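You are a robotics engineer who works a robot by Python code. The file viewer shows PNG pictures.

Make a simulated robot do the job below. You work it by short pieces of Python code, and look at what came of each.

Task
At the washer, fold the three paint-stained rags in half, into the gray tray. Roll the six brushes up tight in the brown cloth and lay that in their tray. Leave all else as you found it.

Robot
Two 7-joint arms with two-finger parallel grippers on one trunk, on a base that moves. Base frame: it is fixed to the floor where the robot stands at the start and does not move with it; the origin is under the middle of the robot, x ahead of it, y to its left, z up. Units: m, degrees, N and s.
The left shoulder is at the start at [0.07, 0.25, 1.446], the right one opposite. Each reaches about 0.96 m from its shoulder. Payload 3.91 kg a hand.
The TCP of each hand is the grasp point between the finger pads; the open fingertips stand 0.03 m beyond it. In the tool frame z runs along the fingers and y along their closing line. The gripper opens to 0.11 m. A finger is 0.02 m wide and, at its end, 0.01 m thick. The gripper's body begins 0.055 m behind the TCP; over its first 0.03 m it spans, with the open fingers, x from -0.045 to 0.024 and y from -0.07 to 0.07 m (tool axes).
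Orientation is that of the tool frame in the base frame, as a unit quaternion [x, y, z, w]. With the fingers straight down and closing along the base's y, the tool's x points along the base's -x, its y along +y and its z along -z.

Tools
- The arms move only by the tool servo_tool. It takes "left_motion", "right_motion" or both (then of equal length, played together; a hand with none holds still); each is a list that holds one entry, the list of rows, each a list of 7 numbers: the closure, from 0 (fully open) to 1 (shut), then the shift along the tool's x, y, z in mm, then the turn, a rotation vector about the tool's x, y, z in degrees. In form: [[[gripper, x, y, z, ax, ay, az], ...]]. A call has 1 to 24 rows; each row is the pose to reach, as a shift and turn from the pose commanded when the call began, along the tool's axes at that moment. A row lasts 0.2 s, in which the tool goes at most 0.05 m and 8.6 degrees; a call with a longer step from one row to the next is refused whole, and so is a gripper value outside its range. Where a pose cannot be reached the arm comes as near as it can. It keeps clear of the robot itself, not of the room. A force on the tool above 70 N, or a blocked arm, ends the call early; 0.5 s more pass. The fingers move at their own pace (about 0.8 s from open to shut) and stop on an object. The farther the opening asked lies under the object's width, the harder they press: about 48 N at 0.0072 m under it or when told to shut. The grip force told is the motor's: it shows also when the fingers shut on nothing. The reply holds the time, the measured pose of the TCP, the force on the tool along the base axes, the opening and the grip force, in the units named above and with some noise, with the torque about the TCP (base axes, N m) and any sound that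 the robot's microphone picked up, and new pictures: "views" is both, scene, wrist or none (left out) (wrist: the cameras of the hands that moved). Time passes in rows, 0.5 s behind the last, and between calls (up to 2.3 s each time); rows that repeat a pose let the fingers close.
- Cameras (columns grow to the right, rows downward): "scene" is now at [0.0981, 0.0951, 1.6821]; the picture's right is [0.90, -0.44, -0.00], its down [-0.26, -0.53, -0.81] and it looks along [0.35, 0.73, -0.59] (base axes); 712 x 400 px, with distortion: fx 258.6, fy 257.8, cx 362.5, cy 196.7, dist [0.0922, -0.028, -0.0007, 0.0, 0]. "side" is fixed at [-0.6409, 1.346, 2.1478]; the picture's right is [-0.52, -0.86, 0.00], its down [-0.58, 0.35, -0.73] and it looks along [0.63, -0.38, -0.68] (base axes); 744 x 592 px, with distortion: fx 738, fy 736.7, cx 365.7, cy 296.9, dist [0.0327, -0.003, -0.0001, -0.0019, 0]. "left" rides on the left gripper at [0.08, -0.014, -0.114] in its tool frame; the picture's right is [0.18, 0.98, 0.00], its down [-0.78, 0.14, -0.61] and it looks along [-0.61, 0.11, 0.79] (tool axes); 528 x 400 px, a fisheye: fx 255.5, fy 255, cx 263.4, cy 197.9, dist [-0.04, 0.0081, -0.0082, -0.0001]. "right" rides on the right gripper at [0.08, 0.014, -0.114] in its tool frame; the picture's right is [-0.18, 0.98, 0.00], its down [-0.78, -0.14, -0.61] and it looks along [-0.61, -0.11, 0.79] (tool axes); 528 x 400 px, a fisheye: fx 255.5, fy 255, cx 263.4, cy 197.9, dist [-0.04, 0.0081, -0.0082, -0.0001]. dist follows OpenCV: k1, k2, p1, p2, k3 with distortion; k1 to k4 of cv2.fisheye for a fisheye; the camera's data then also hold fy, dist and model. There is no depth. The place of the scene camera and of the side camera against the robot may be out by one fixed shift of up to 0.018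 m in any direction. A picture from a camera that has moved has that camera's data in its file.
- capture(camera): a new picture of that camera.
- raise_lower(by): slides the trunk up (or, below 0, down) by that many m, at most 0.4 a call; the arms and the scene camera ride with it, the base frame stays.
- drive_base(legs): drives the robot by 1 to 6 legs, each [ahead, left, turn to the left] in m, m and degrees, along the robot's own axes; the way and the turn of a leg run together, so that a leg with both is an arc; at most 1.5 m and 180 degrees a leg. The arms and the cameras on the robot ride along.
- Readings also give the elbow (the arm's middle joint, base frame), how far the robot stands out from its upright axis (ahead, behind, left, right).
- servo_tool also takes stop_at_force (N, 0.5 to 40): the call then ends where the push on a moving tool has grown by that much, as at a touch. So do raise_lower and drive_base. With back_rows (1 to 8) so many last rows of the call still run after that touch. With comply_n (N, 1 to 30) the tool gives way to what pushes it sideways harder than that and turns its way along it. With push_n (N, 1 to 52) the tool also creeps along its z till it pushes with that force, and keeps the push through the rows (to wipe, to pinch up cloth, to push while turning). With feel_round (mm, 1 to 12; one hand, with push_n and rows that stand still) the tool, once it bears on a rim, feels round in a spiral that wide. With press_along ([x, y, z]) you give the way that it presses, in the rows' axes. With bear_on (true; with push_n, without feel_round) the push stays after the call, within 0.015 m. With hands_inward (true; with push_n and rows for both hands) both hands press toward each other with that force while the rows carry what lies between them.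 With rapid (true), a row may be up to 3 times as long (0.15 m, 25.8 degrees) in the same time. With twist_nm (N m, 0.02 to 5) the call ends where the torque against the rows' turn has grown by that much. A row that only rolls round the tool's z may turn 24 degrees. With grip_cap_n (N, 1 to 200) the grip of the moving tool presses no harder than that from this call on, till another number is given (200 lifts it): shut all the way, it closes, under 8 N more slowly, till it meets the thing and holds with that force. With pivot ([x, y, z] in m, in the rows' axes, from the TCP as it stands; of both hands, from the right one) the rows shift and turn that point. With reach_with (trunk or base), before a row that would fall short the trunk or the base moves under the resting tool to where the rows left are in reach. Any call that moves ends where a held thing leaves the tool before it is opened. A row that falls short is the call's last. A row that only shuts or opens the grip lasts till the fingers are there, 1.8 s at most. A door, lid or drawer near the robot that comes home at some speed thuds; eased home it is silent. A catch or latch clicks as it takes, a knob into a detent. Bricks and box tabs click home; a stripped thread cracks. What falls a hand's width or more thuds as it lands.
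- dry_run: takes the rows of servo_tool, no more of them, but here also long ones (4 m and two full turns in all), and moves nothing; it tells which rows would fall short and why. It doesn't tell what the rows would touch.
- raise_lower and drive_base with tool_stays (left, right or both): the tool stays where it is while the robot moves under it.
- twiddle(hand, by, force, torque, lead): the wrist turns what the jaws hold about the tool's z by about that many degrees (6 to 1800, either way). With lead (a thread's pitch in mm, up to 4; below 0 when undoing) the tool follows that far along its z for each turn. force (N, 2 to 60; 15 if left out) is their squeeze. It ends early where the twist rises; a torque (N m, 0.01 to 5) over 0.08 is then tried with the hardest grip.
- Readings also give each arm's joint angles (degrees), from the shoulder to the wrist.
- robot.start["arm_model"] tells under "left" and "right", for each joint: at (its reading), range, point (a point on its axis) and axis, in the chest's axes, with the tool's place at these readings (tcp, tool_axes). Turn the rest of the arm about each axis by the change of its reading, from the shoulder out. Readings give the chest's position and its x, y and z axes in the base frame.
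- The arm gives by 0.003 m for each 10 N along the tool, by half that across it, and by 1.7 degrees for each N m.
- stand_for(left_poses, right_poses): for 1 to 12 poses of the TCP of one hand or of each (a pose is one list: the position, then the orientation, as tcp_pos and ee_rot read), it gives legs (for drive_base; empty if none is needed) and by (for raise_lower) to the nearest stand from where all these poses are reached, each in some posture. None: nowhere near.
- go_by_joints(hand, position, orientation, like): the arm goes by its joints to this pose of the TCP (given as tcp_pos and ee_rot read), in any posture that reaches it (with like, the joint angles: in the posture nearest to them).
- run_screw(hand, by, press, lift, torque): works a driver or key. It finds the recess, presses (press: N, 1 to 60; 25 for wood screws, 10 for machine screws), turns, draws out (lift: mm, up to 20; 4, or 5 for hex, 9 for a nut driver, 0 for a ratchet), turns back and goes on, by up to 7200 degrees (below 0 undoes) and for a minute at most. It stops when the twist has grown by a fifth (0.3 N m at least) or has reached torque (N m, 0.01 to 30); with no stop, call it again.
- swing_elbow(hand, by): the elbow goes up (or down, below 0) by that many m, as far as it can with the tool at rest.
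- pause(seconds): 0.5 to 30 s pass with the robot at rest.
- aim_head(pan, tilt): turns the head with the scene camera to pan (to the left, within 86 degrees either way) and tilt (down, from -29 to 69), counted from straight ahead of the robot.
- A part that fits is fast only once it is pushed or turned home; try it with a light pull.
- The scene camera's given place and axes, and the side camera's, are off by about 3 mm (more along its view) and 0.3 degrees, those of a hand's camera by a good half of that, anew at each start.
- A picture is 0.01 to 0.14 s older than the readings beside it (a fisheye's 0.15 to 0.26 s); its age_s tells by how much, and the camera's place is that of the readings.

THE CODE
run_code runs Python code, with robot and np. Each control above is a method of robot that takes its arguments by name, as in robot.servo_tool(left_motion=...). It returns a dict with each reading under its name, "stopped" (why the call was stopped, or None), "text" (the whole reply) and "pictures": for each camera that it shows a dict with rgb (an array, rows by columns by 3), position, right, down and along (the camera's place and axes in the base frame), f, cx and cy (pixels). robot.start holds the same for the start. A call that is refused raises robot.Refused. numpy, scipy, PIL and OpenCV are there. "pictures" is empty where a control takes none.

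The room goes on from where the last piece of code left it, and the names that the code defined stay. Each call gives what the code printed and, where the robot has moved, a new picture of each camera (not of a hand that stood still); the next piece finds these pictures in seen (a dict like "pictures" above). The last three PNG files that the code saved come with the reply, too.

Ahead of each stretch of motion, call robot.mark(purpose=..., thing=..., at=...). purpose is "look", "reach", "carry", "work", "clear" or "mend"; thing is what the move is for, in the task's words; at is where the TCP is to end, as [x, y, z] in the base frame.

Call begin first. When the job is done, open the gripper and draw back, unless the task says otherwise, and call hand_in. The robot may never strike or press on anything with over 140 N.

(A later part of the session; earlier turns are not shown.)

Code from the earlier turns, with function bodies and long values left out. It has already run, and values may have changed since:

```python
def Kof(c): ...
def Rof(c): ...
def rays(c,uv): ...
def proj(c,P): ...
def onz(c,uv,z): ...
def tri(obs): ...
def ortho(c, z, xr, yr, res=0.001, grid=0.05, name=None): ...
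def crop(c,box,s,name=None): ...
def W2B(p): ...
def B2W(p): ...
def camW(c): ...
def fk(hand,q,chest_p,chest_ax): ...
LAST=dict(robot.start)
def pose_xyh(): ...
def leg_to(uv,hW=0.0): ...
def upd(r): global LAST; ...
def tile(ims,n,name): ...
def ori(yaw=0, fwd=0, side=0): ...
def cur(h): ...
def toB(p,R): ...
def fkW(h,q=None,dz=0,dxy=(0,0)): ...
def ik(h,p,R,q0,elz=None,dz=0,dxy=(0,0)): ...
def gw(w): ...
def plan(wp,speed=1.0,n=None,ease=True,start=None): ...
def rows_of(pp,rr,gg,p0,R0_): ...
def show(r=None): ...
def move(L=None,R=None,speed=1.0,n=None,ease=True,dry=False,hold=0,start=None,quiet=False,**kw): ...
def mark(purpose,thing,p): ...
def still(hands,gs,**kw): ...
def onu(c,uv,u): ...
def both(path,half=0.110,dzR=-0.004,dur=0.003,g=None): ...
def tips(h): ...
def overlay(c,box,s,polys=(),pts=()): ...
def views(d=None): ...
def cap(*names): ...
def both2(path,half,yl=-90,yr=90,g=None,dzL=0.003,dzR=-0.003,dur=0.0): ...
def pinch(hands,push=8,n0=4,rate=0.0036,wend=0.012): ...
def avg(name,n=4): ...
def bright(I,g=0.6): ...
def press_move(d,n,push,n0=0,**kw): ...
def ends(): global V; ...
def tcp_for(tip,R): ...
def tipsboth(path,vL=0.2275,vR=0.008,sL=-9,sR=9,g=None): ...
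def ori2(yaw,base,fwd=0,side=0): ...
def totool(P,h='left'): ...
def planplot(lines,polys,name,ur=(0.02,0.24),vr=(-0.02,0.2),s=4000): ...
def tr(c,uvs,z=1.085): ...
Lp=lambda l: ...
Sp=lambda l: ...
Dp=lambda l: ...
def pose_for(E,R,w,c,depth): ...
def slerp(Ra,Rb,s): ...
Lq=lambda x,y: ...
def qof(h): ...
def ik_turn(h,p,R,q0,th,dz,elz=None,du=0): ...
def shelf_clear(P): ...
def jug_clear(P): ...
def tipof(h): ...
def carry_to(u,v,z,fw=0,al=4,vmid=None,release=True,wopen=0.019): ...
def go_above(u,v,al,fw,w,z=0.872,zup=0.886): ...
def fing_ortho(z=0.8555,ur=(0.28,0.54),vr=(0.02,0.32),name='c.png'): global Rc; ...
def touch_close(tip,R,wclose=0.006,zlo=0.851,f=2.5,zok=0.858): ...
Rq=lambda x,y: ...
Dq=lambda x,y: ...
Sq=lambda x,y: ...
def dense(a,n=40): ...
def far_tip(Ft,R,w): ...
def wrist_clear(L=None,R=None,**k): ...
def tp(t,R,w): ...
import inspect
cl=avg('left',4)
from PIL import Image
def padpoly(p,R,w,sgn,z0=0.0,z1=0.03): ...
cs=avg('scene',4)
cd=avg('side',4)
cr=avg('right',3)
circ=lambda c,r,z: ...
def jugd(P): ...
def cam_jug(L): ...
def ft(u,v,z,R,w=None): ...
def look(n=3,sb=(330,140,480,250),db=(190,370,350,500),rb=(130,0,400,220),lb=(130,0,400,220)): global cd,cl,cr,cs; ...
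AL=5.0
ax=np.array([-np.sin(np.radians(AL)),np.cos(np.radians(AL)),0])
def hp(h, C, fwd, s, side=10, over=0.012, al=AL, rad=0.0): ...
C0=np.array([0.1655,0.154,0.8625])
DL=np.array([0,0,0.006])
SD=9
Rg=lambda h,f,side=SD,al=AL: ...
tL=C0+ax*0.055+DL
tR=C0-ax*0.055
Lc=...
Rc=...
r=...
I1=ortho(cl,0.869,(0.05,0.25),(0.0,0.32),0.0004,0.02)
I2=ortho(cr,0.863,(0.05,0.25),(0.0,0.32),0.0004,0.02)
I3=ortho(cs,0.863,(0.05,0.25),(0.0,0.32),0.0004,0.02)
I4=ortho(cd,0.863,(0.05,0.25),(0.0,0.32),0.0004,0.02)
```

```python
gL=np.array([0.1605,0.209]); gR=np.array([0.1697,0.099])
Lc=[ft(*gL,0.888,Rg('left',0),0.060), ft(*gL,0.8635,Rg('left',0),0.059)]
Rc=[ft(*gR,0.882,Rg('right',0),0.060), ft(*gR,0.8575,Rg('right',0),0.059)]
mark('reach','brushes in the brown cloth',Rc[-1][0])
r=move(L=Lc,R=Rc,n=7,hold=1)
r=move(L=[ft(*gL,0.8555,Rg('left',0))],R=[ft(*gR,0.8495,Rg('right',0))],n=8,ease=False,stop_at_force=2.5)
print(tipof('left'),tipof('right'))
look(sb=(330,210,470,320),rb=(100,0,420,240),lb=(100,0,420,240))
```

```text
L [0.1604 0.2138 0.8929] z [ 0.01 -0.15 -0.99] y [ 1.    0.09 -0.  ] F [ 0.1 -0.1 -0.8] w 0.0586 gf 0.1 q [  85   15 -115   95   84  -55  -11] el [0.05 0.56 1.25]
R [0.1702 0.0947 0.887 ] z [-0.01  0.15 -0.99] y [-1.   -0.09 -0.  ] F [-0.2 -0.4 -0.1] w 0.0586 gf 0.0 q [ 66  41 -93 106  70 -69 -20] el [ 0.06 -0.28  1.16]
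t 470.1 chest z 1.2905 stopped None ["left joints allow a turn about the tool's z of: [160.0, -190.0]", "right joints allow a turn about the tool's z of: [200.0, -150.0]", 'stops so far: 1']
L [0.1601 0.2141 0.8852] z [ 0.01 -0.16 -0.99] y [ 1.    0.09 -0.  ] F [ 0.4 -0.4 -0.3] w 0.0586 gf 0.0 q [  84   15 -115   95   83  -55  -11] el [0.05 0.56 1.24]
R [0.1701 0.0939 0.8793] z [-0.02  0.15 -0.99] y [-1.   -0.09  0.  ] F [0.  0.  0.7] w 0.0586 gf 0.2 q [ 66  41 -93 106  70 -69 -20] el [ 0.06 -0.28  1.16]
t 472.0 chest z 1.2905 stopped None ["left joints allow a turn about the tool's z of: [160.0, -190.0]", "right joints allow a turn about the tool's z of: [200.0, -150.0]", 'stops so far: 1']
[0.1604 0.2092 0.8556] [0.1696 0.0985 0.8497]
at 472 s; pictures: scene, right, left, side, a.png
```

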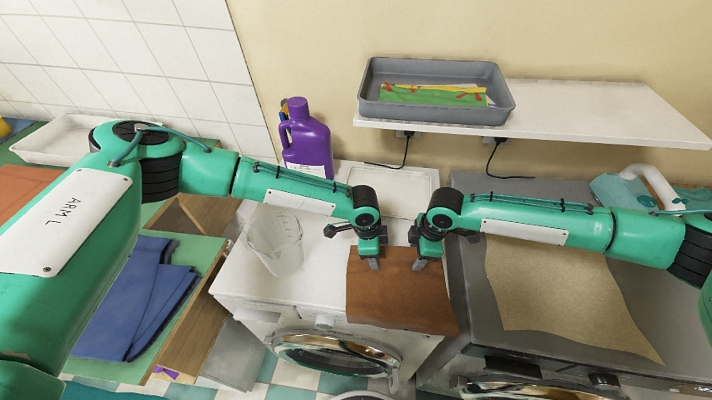

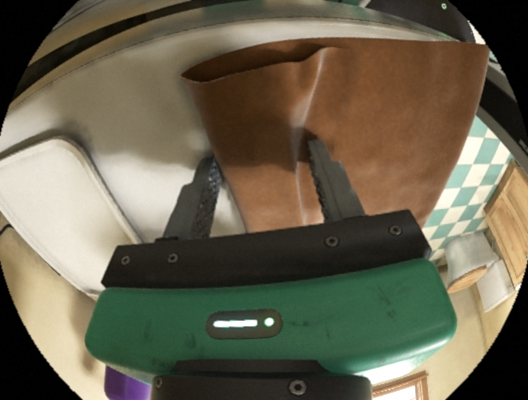

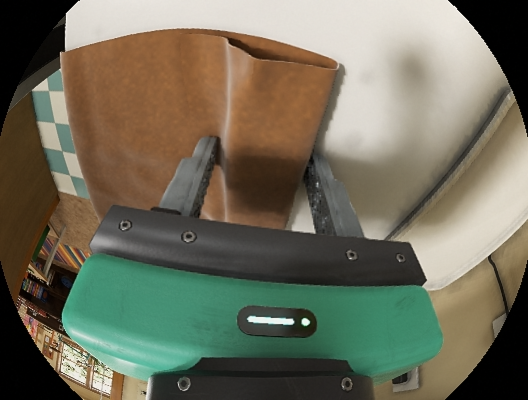

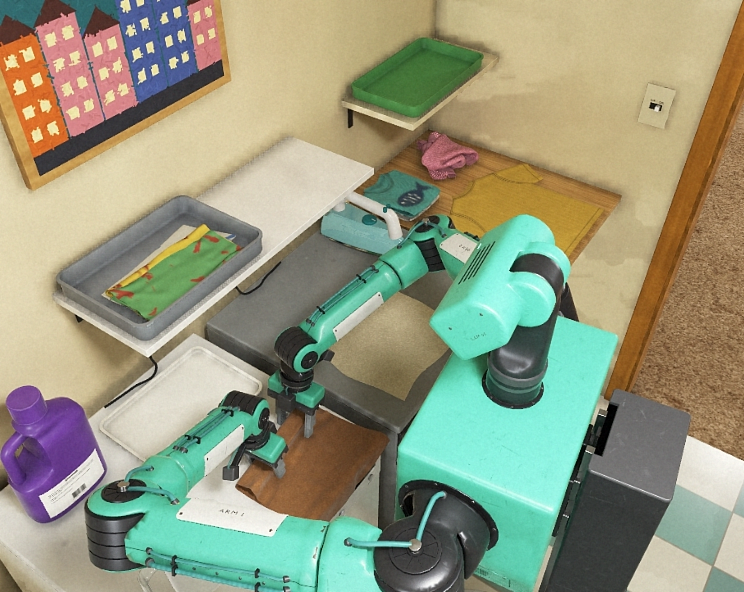

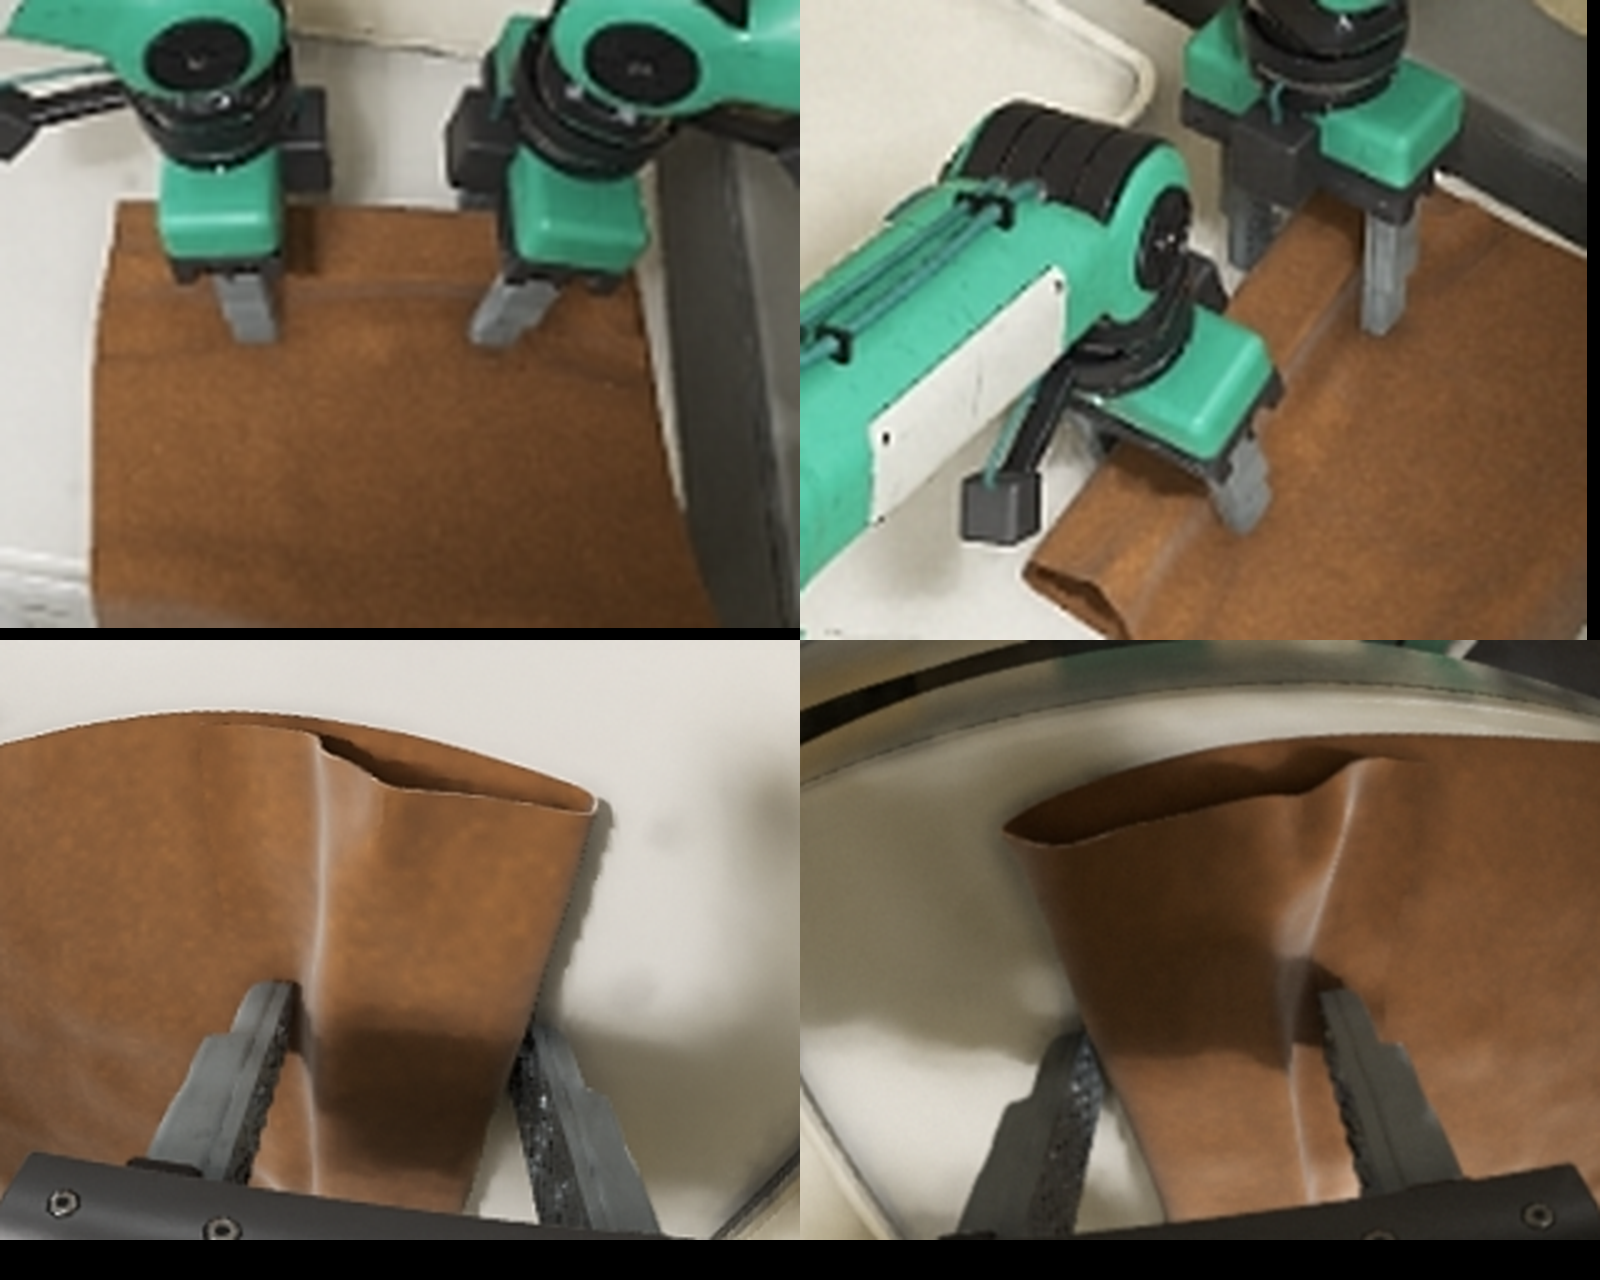

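```python
mark('reach','brushes in the brown cloth',cur('right')[0])
r=move(L=[ft(*gL,0.856,Rg('left',0),0.048),ft(*gL,0.8562,Rg('left',0),0.02)],R=[ft(*gR,0.8503,Rg('right',0),0.048),ft(*gR,0.8505,Rg('right',0),0.02)],n=5,ease=False,hold=4,grip_cap_n=16)
print(r['text'][-900:])
look(sb=(330,210,470,320),rb=(100,0,420,240),lb=(100,0,420,240))
```

```text
L [0.1607 0.2133 0.8856] z [ 0.02 -0.15 -0.99] y [1.   0.09 0.  ] F [ 3.2  0.9 -0.7] w 0.0406 gf 13.9 q [  84   14 -115   94   82  -55  -10] el [0.05 0.56 1.24]
R [0.1694 0.0941 0.88  ] z [-0.02  0.16 -0.99] y [-1.   -0.09  0.  ] F [-2.8 -1.1  0. ] w 0.0377 gf 14.0 q [ 66  41 -93 106  70 -68 -20] el [ 0.06 -0.28  1.16]
t 474.7 chest z 1.2905 stopped None ["left joints allow a turn about the tool's z of: [160.0, -190.0]", "right joints allow a turn about the tool's z of: [200.0, -150.0]", 'stops so far: 1']
grip_force: 13.9
left_joint angles: [84.0, 14.4, -115.4, 94.5, 82.5, -55.2, -9.9]
left_elbow: [-0.03, 1.3599, 1.2419]
right_tcp_pos: [0.2672, 0.9861, 0.88]
right_ee_rot: [0.859, -0.505, -0.071, -0.041]
right_wrist_force: [-2.1, -2.1, 0.0]
right_mean force: [-1.92, -1.78, -0.1]
right_wrist_torque: [-0.02, 0.11, 0.15]
right_grip_width: 0.0377
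right_grip_force: 14.0
right_joint angles: [65.6, 41.2, -93.1, 106.0, 69.8, -68.3, -20.1]
right_elbow: [0.3231, 0.6009, 1.16]
left joints allow a turn about the tool's z of: [160.0, -190.0]
right joints allow a turn about the tool's z of: [200.0, -150.0]
trunk travel left (down, up): [-0.726, 0.214]
robot x, y, heading: [-0.2401, 0.8361, 32.0]
stands out: [0.57, 0.29, 0.4, 0.57]
chest position: [-0.2378, 0.8373, 1.2905]
chest axes: [[0.8479, 0.5302, -0.0041], [-0.5302, 0.8479, 0.0008], [0.0039, 0.0015, 1.0]]
head pan, tilt: [0.0, 48.0]
stops so far: 1
at 476 s; pictures: scene, right, left, side, a.png
```

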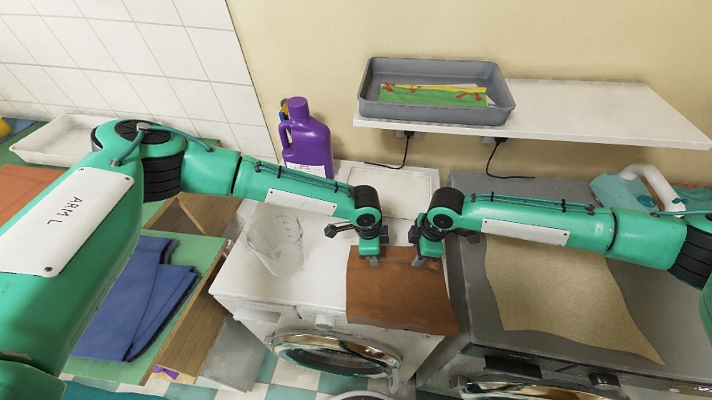

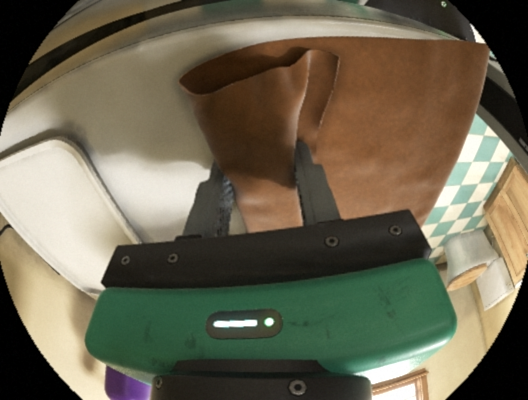

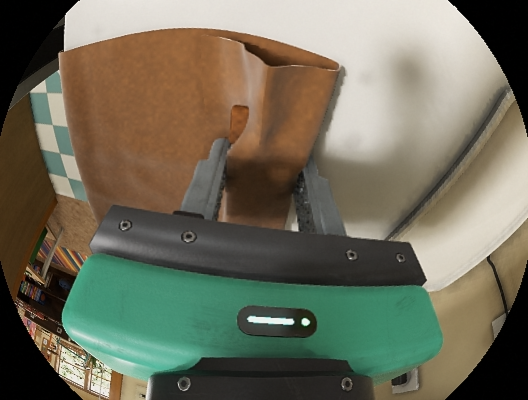

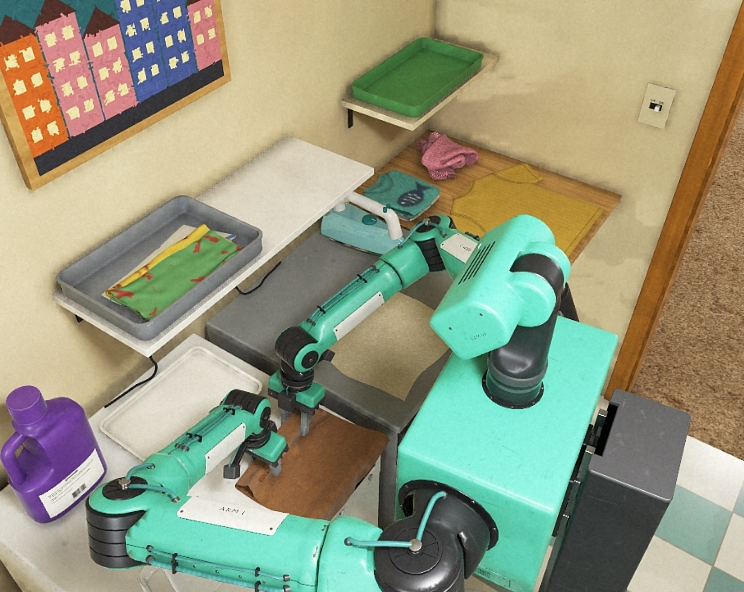

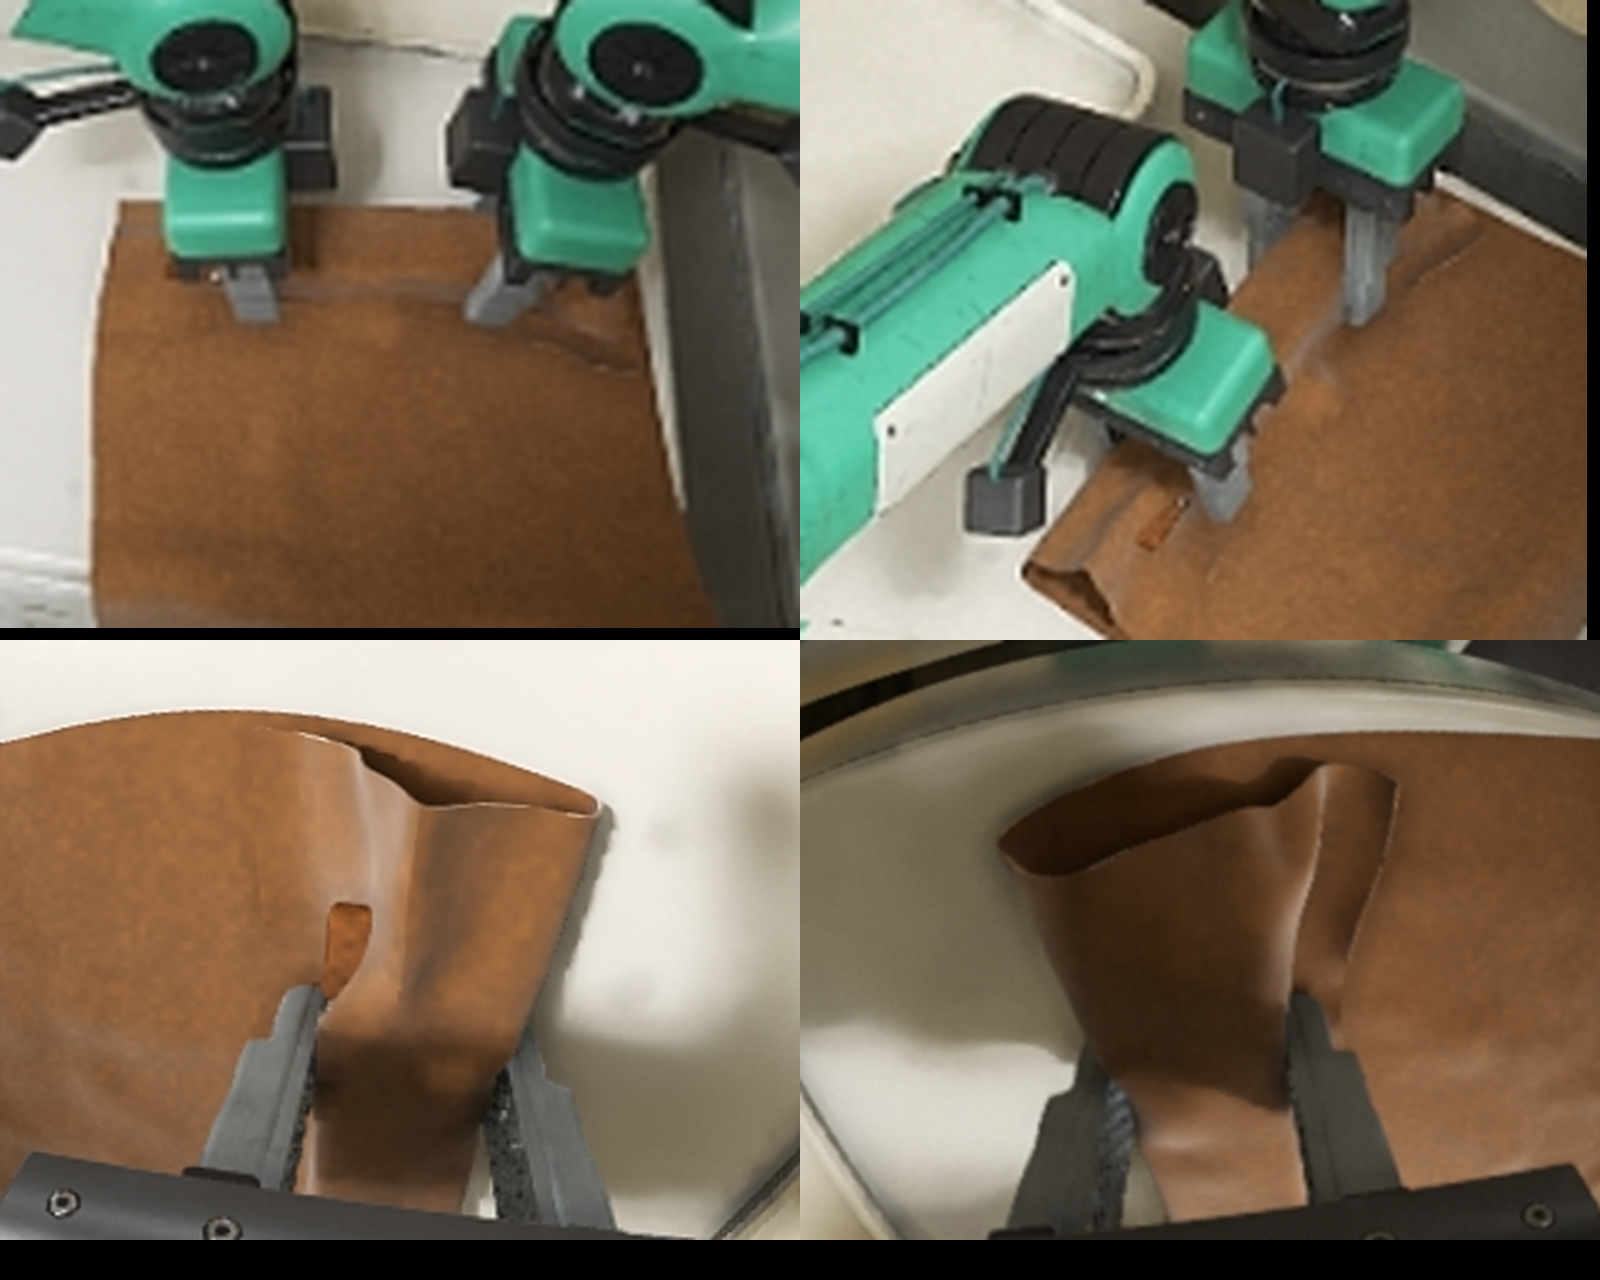

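```python
CP={'left':np.array([0.1608,0.2107,0.866]),'right':np.array([0.1693,0.0975,0.8603])}
def hw(h,D,f,over,w=None,C=None):
    R=Rg(h,f); tip=(CP[h] if C is None else C)+np.array(D)+R.apply([0,0,1])*over/np.cos(np.radians(SD))
    return tp(tip,R,w)
print(hw('left',(0,0,0),0,0.0098)[0]-cur('left')[0], hw('right',(0,0,0),0,0.0098)[0]-cur('right')[0])
D1=np.array([-0.015,-0.001,0.053])
st=[((0,0,0.010),4),((-0.003,0,0.026),17),((-0.009,-0.0005,0.041),31),(D1,45)]
Lc=[hw('left',d,f,0.0098) for d,f in st]; Rc=[hw('right',d,f,0.0098) for d,f in st]
r=move(L=Lc,R=Rc,dry=True,speed=0.6)
if 'every row' in r['text']:
    mark('work','brushes in the brown cloth',Rc[-1][0])
    r=move(L=Lc,R=Rc,speed=0.6)
look(sb=(330,210,470,340),rb=(100,0,420,240),lb=(100,0,420,240))
```

```text
[-0.0002  0.0006  0.0002] [0.0002 0.0002 0.0001]
12 rows: every row is in reach
L [0.1311 0.2117 0.934 ] z [ 0.71 -0.1  -0.69] y [0.7  0.07 0.71] F [3.1 0.3 0.1] w 0.0397 gf 13.5 q [  84   14 -123  118   19  -76   33] el [0.05 0.55 1.24]
R [0.1408 0.0928 0.9274] z [ 0.68  0.22 -0.7 ] y [-0.7  -0.07 -0.71] F [-2.7  0.8 -2.2] w 0.0371 gf 13.4 q [ 58  46 -99 129   6 -75   7] el [ 0.03 -0.31  1.14]
t 482.1 chest z 1.291 stopped None ["left joints allow a turn about the tool's z of: [230.0, -240.0]", "right joints allow a turn about the tool's z of: [260.0, -220.0]", 'stops so far: 1']
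at 484 s; pictures: scene, right, left, side, a.png
```

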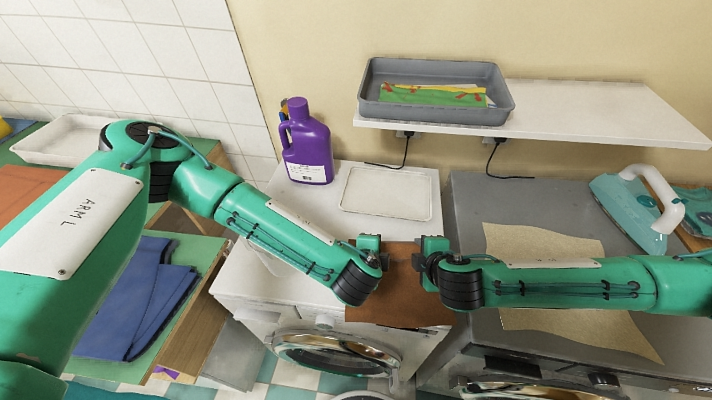

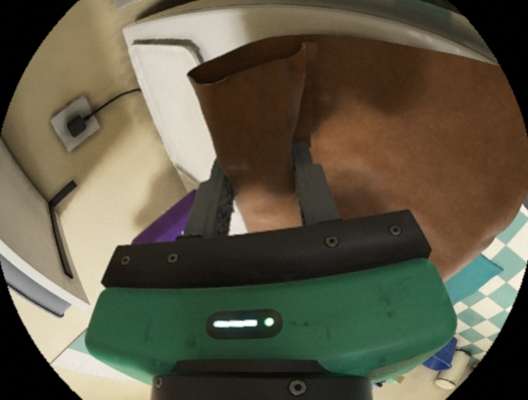

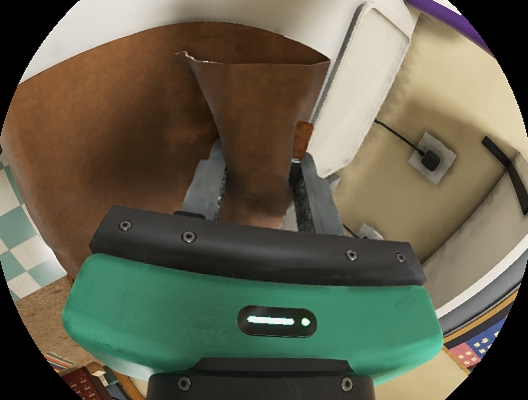

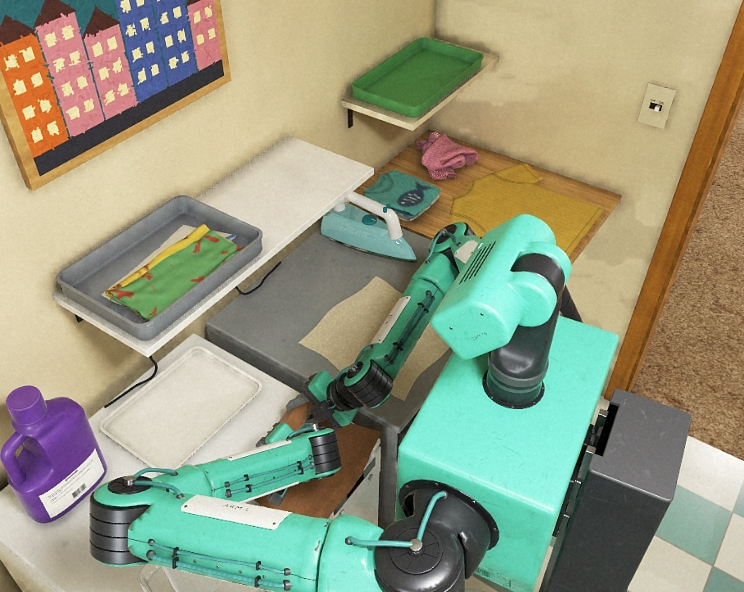

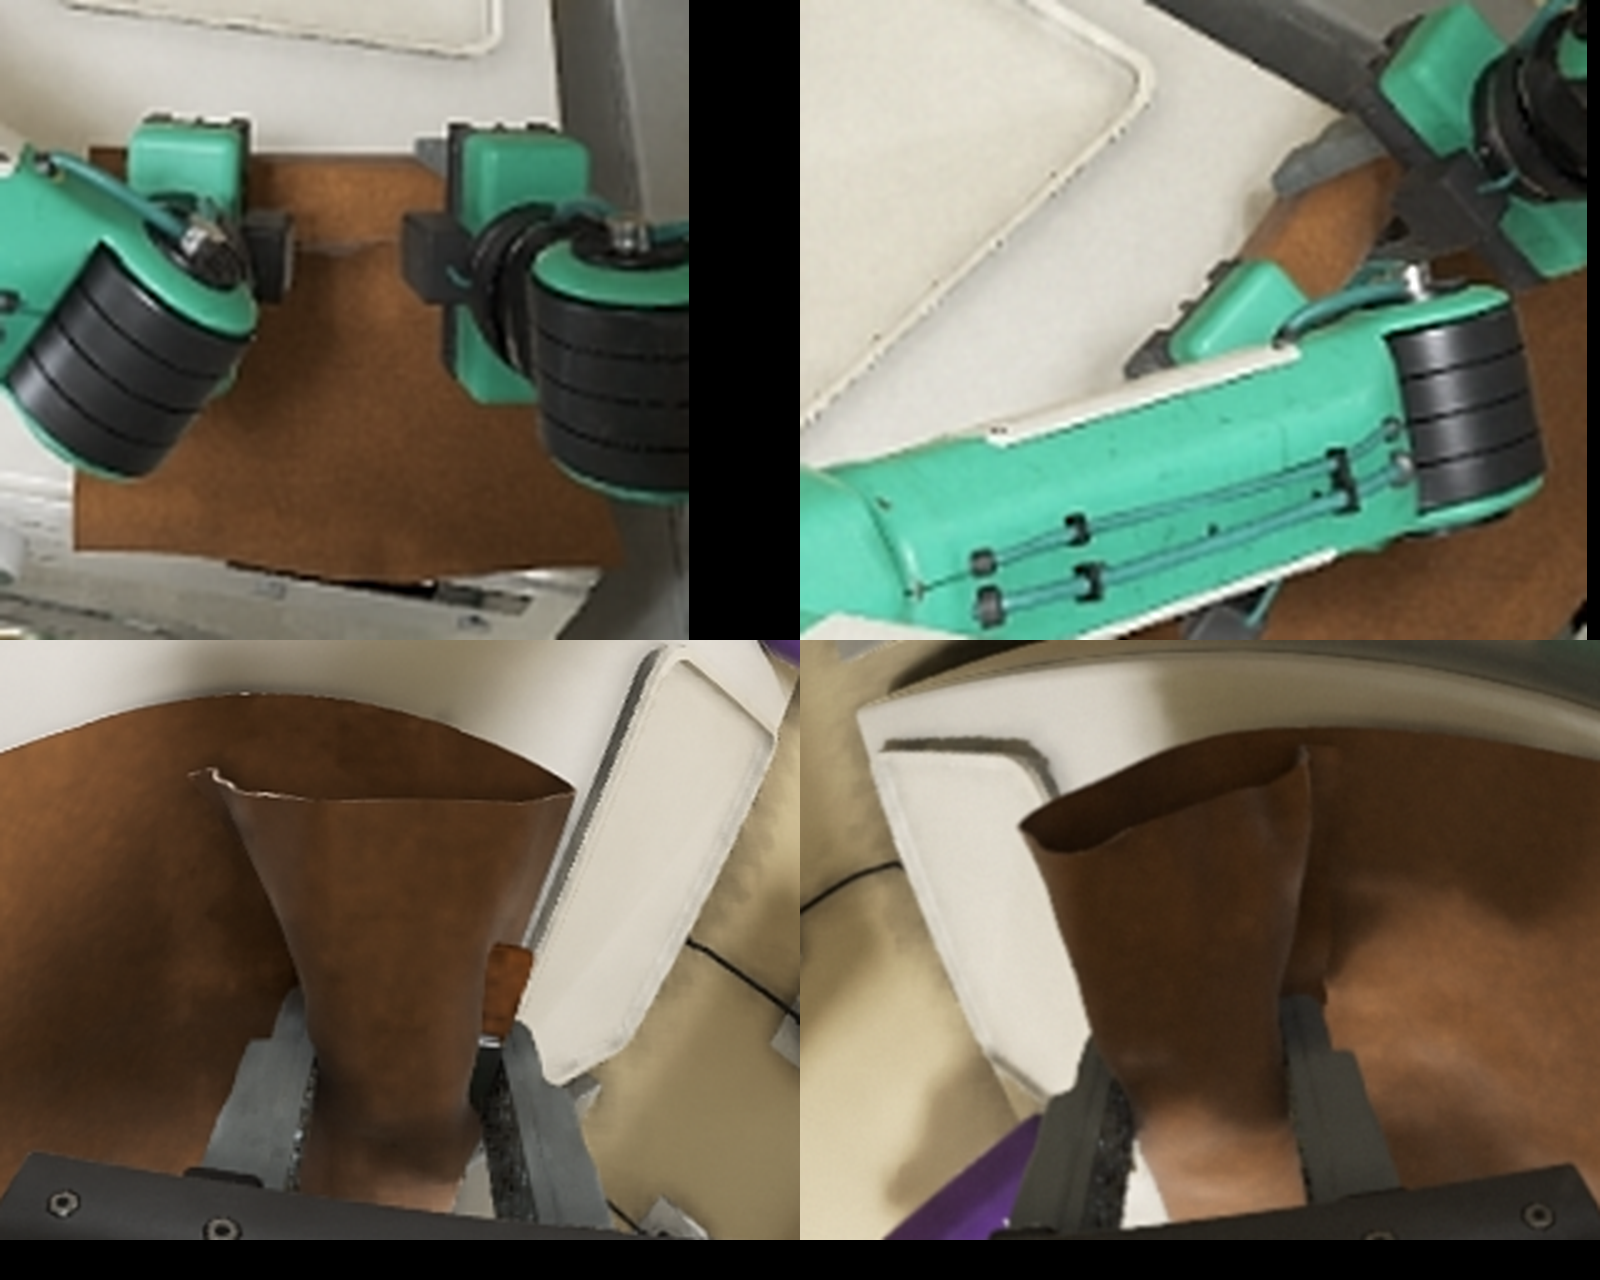

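```python
cl=avg('left',8); cr=avg('right',8)
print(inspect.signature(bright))
def br(I,g=0.6):
    a=np.asarray(I).astype(float)/255; return Image.fromarray((a**g*255).astype(np.uint8))
tile([br(crop(cl,(190,90,350,240),6)),br(crop(cr,(180,90,340,240),6))],2,'a.png')
cs=avg('scene',6); cd=avg('side',6)
tile([br(crop(cs,(340,220,460,290),8),0.8),br(crop(cd,(230,380,350,520),6),0.8)],2,'b.png')
```

```text
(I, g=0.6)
at 490 s; pictures: a.png, b.png
```

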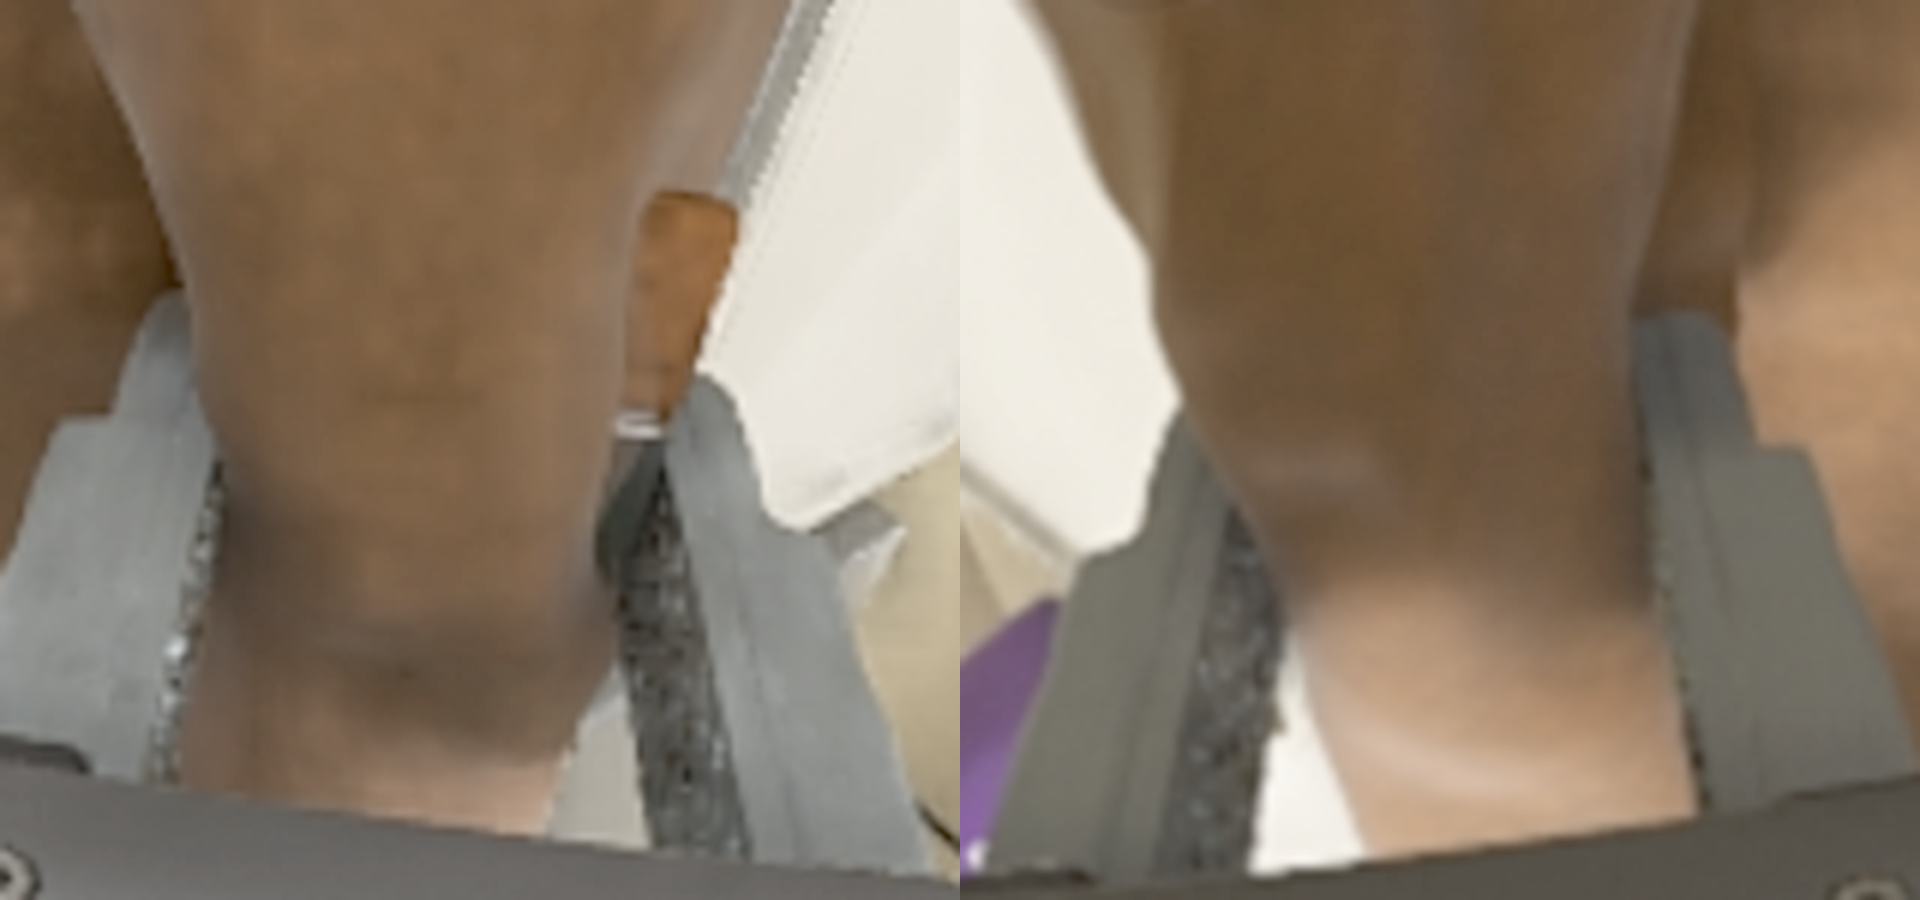

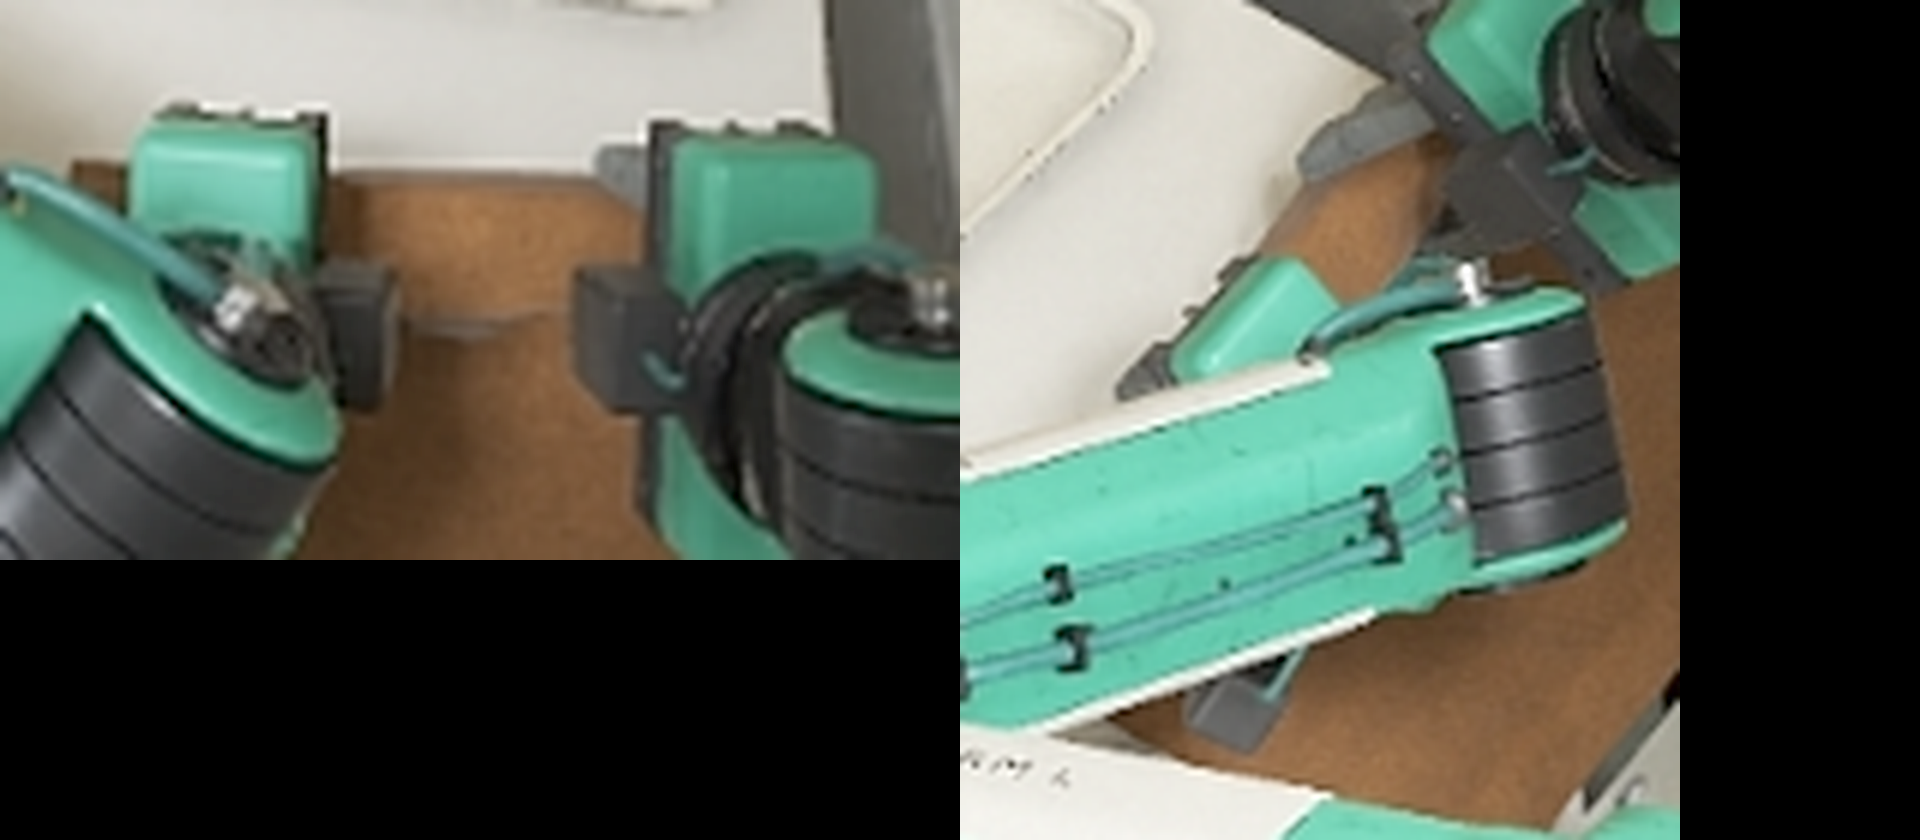

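```python
OV=0.017
Rc=[hw('right',D1,45,0.0098,0.056),hw('right',D1,33,0.011,0.072),hw('right',D1,12,0.013,0.074),hw('right',D1,-8,0.015,0.074),hw('right',D1,-27,0.016,0.070),hw('right',D1,-45,OV,0.056)]
print(wrist_clear(R=Rc)['right'].min())
r=move(R=Rc,dry=True,speed=0.9)
q=LAST['right_joint angles']
for w in Rc[3:]:
    for ez in (1.2,1.3):
        q,e,el=ik('right',w[0],w[1],q,ez); P,_=fkW('right',q); print(q,e,el,shelf_clear(P))
if 'every row' in r['text']:
    mark('reach','brushes in the brown cloth',Rc[-1][0])
    move(R=Rc[:1],n=2,ease=False,quiet=True)
    r=move(R=Rc[1:],speed=0.9)
    print(shelf_clear(fkW('right')[0]))
def look1(sb=(330,200,470,330),db=(210,360,370,500),rb=(100,0,420,240),lb=(100,0,420,240),g=0.7):
    global cs,cd,cr,cl
    cs=avg('scene',1); cd=avg('side',1); cr=avg('right',1); cl=avg('left',1)
    f=lambda c,b:br(crop(c,b,min(800/(b[2]-b[0]),640/(b[3]-b[1]))),g)
    tile([f(cs,sb),f(cd,db),f(cl,lb),f(cr,rb)],2,'a.png')
look1()
```

```text
0.096
15 rows: every row is in reach
[ 74.  41. -97. 107.  84. -72. -21.] 0.0 [ 0.081 -0.278  1.2  ] 0.156
[  94.   35. -122.  107.   96.  -54.  -21.] 0.0 [ 0.111 -0.245  1.299] 0.153
[ 75.  36. -99.  93. 105. -79. -32.] 0.0 [ 0.098 -0.249  1.201] 0.106
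[  93.   30. -126.   93.  123.  -63.  -39.] 0.0 [ 0.125 -0.21   1.299] 0.105
[  76.   30. -104.   79.  123.  -89.  -40.] 0.0 [ 0.114 -0.21   1.201] 0.097
[  94.   21. -135.   79.  147.  -75.  -54.] 0.0 [ 0.141 -0.153  1.299] 0.072
L [0.1309 0.2119 0.9335] z [ 0.71 -0.1  -0.7 ] y [0.71 0.06 0.71] F [ 0.7  0.8 -1.3] w 0.0391 gf 13.1 q [  84   14 -123  118   19  -76   32] el [0.05 0.55 1.24]
R [0.1627 0.0957 0.9228] z [-0.71  0.09 -0.7 ] y [-0.71 -0.06  0.71] F [-0.2 -0.1  0.1] w 0.0577 gf 0.0 q [ 66  32 -88  81 112 -96 -35] el [ 0.09 -0.22  1.15]
t 498.1 chest z 1.2907 stopped None ["right joints allow a turn about the tool's z of: [230.0, -140.0]", 'stops so far: 1']
0.102
at 499 s; pictures: scene, right, side, a.png
```

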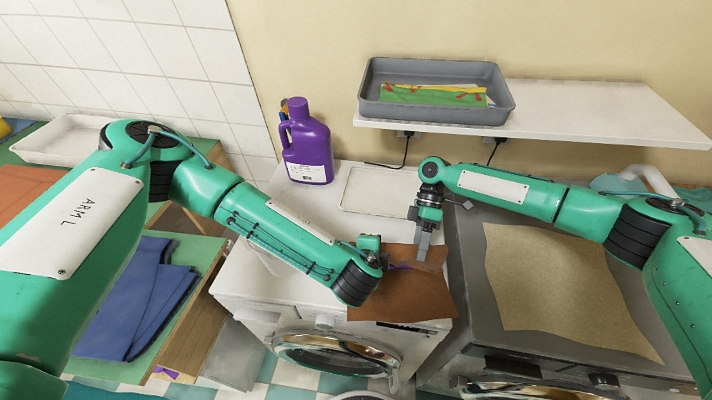

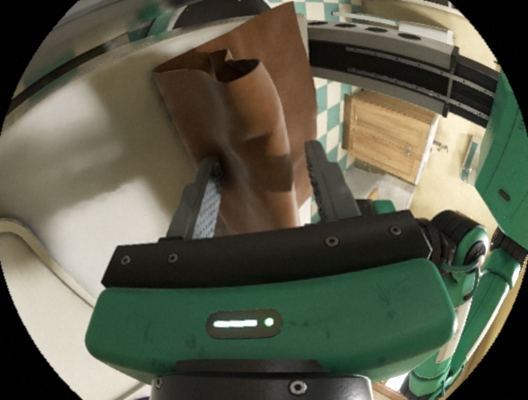

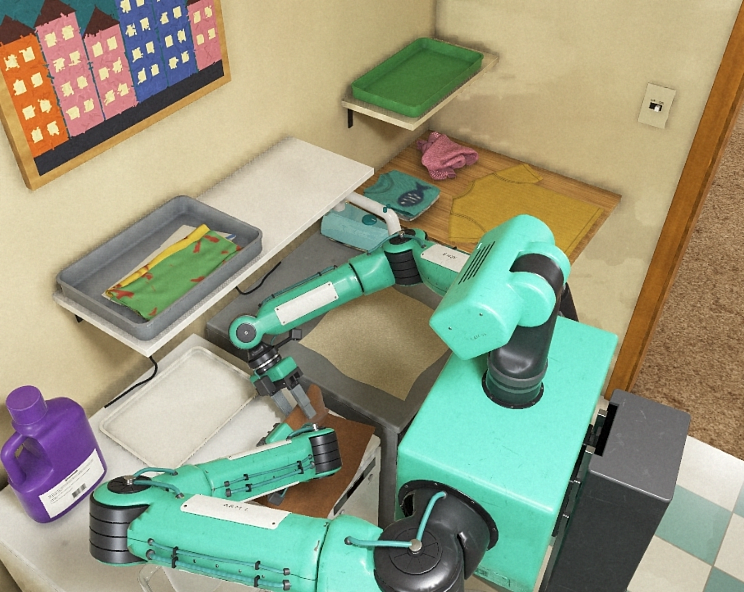

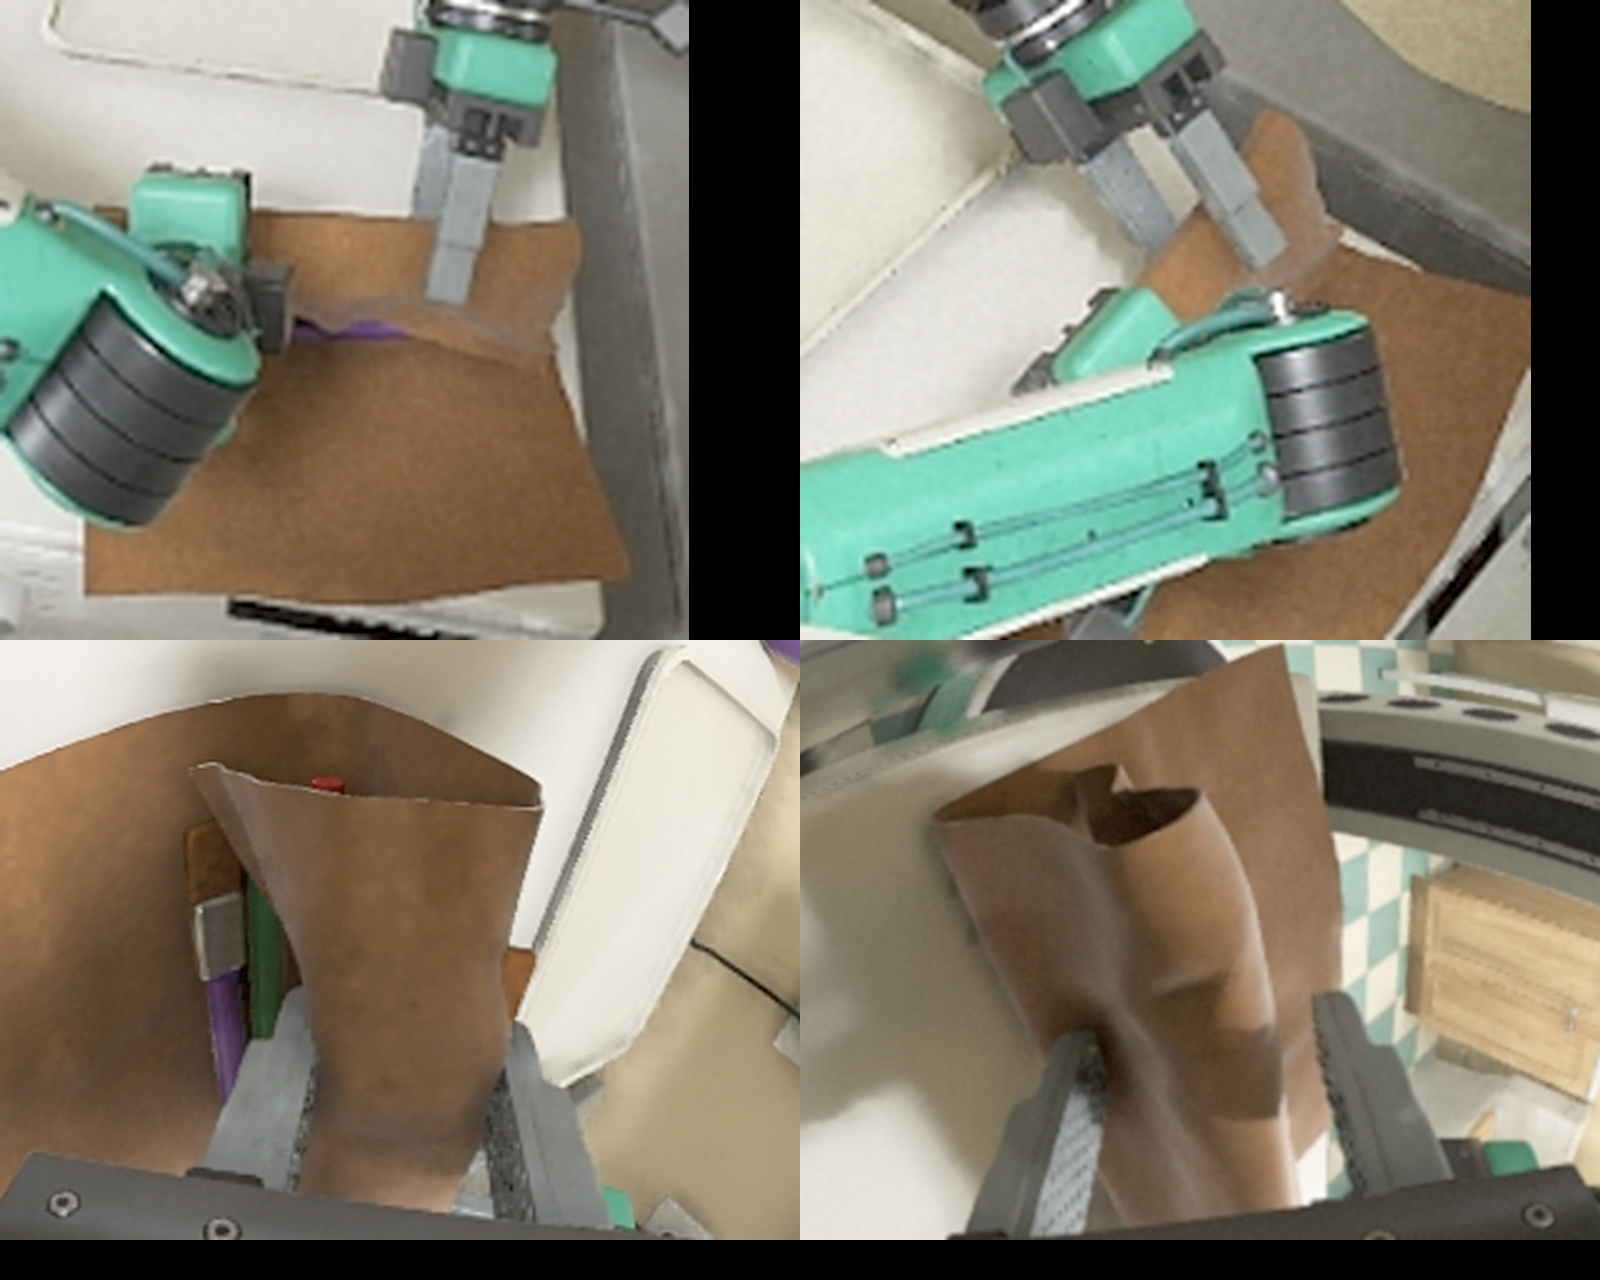

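```python
cl=avg('left',2); cr=avg('right',2); cs=avg('scene',2)
I1=br(ortho(cl,0.863,(0.0,0.25),(0.0,0.32),0.0004,0.02),0.7); I3=br(ortho(cs,0.858,(0.0,0.25),(0.0,0.32),0.0004,0.02),0.7)
tile([I1,I3,br(crop(cl,(120,10,360,200),3.3)),br(crop(cr,(120,0,360,240),2.6))],2,'a.png')
print(cl['position'],cr['position'],cs['position'])
```

```text
[0.0407 0.3009 0.9937] [0.232  0.0046 1.0025] [-0.2039  0.1943  1.5066]
at 499 s; pictures: a.png
```

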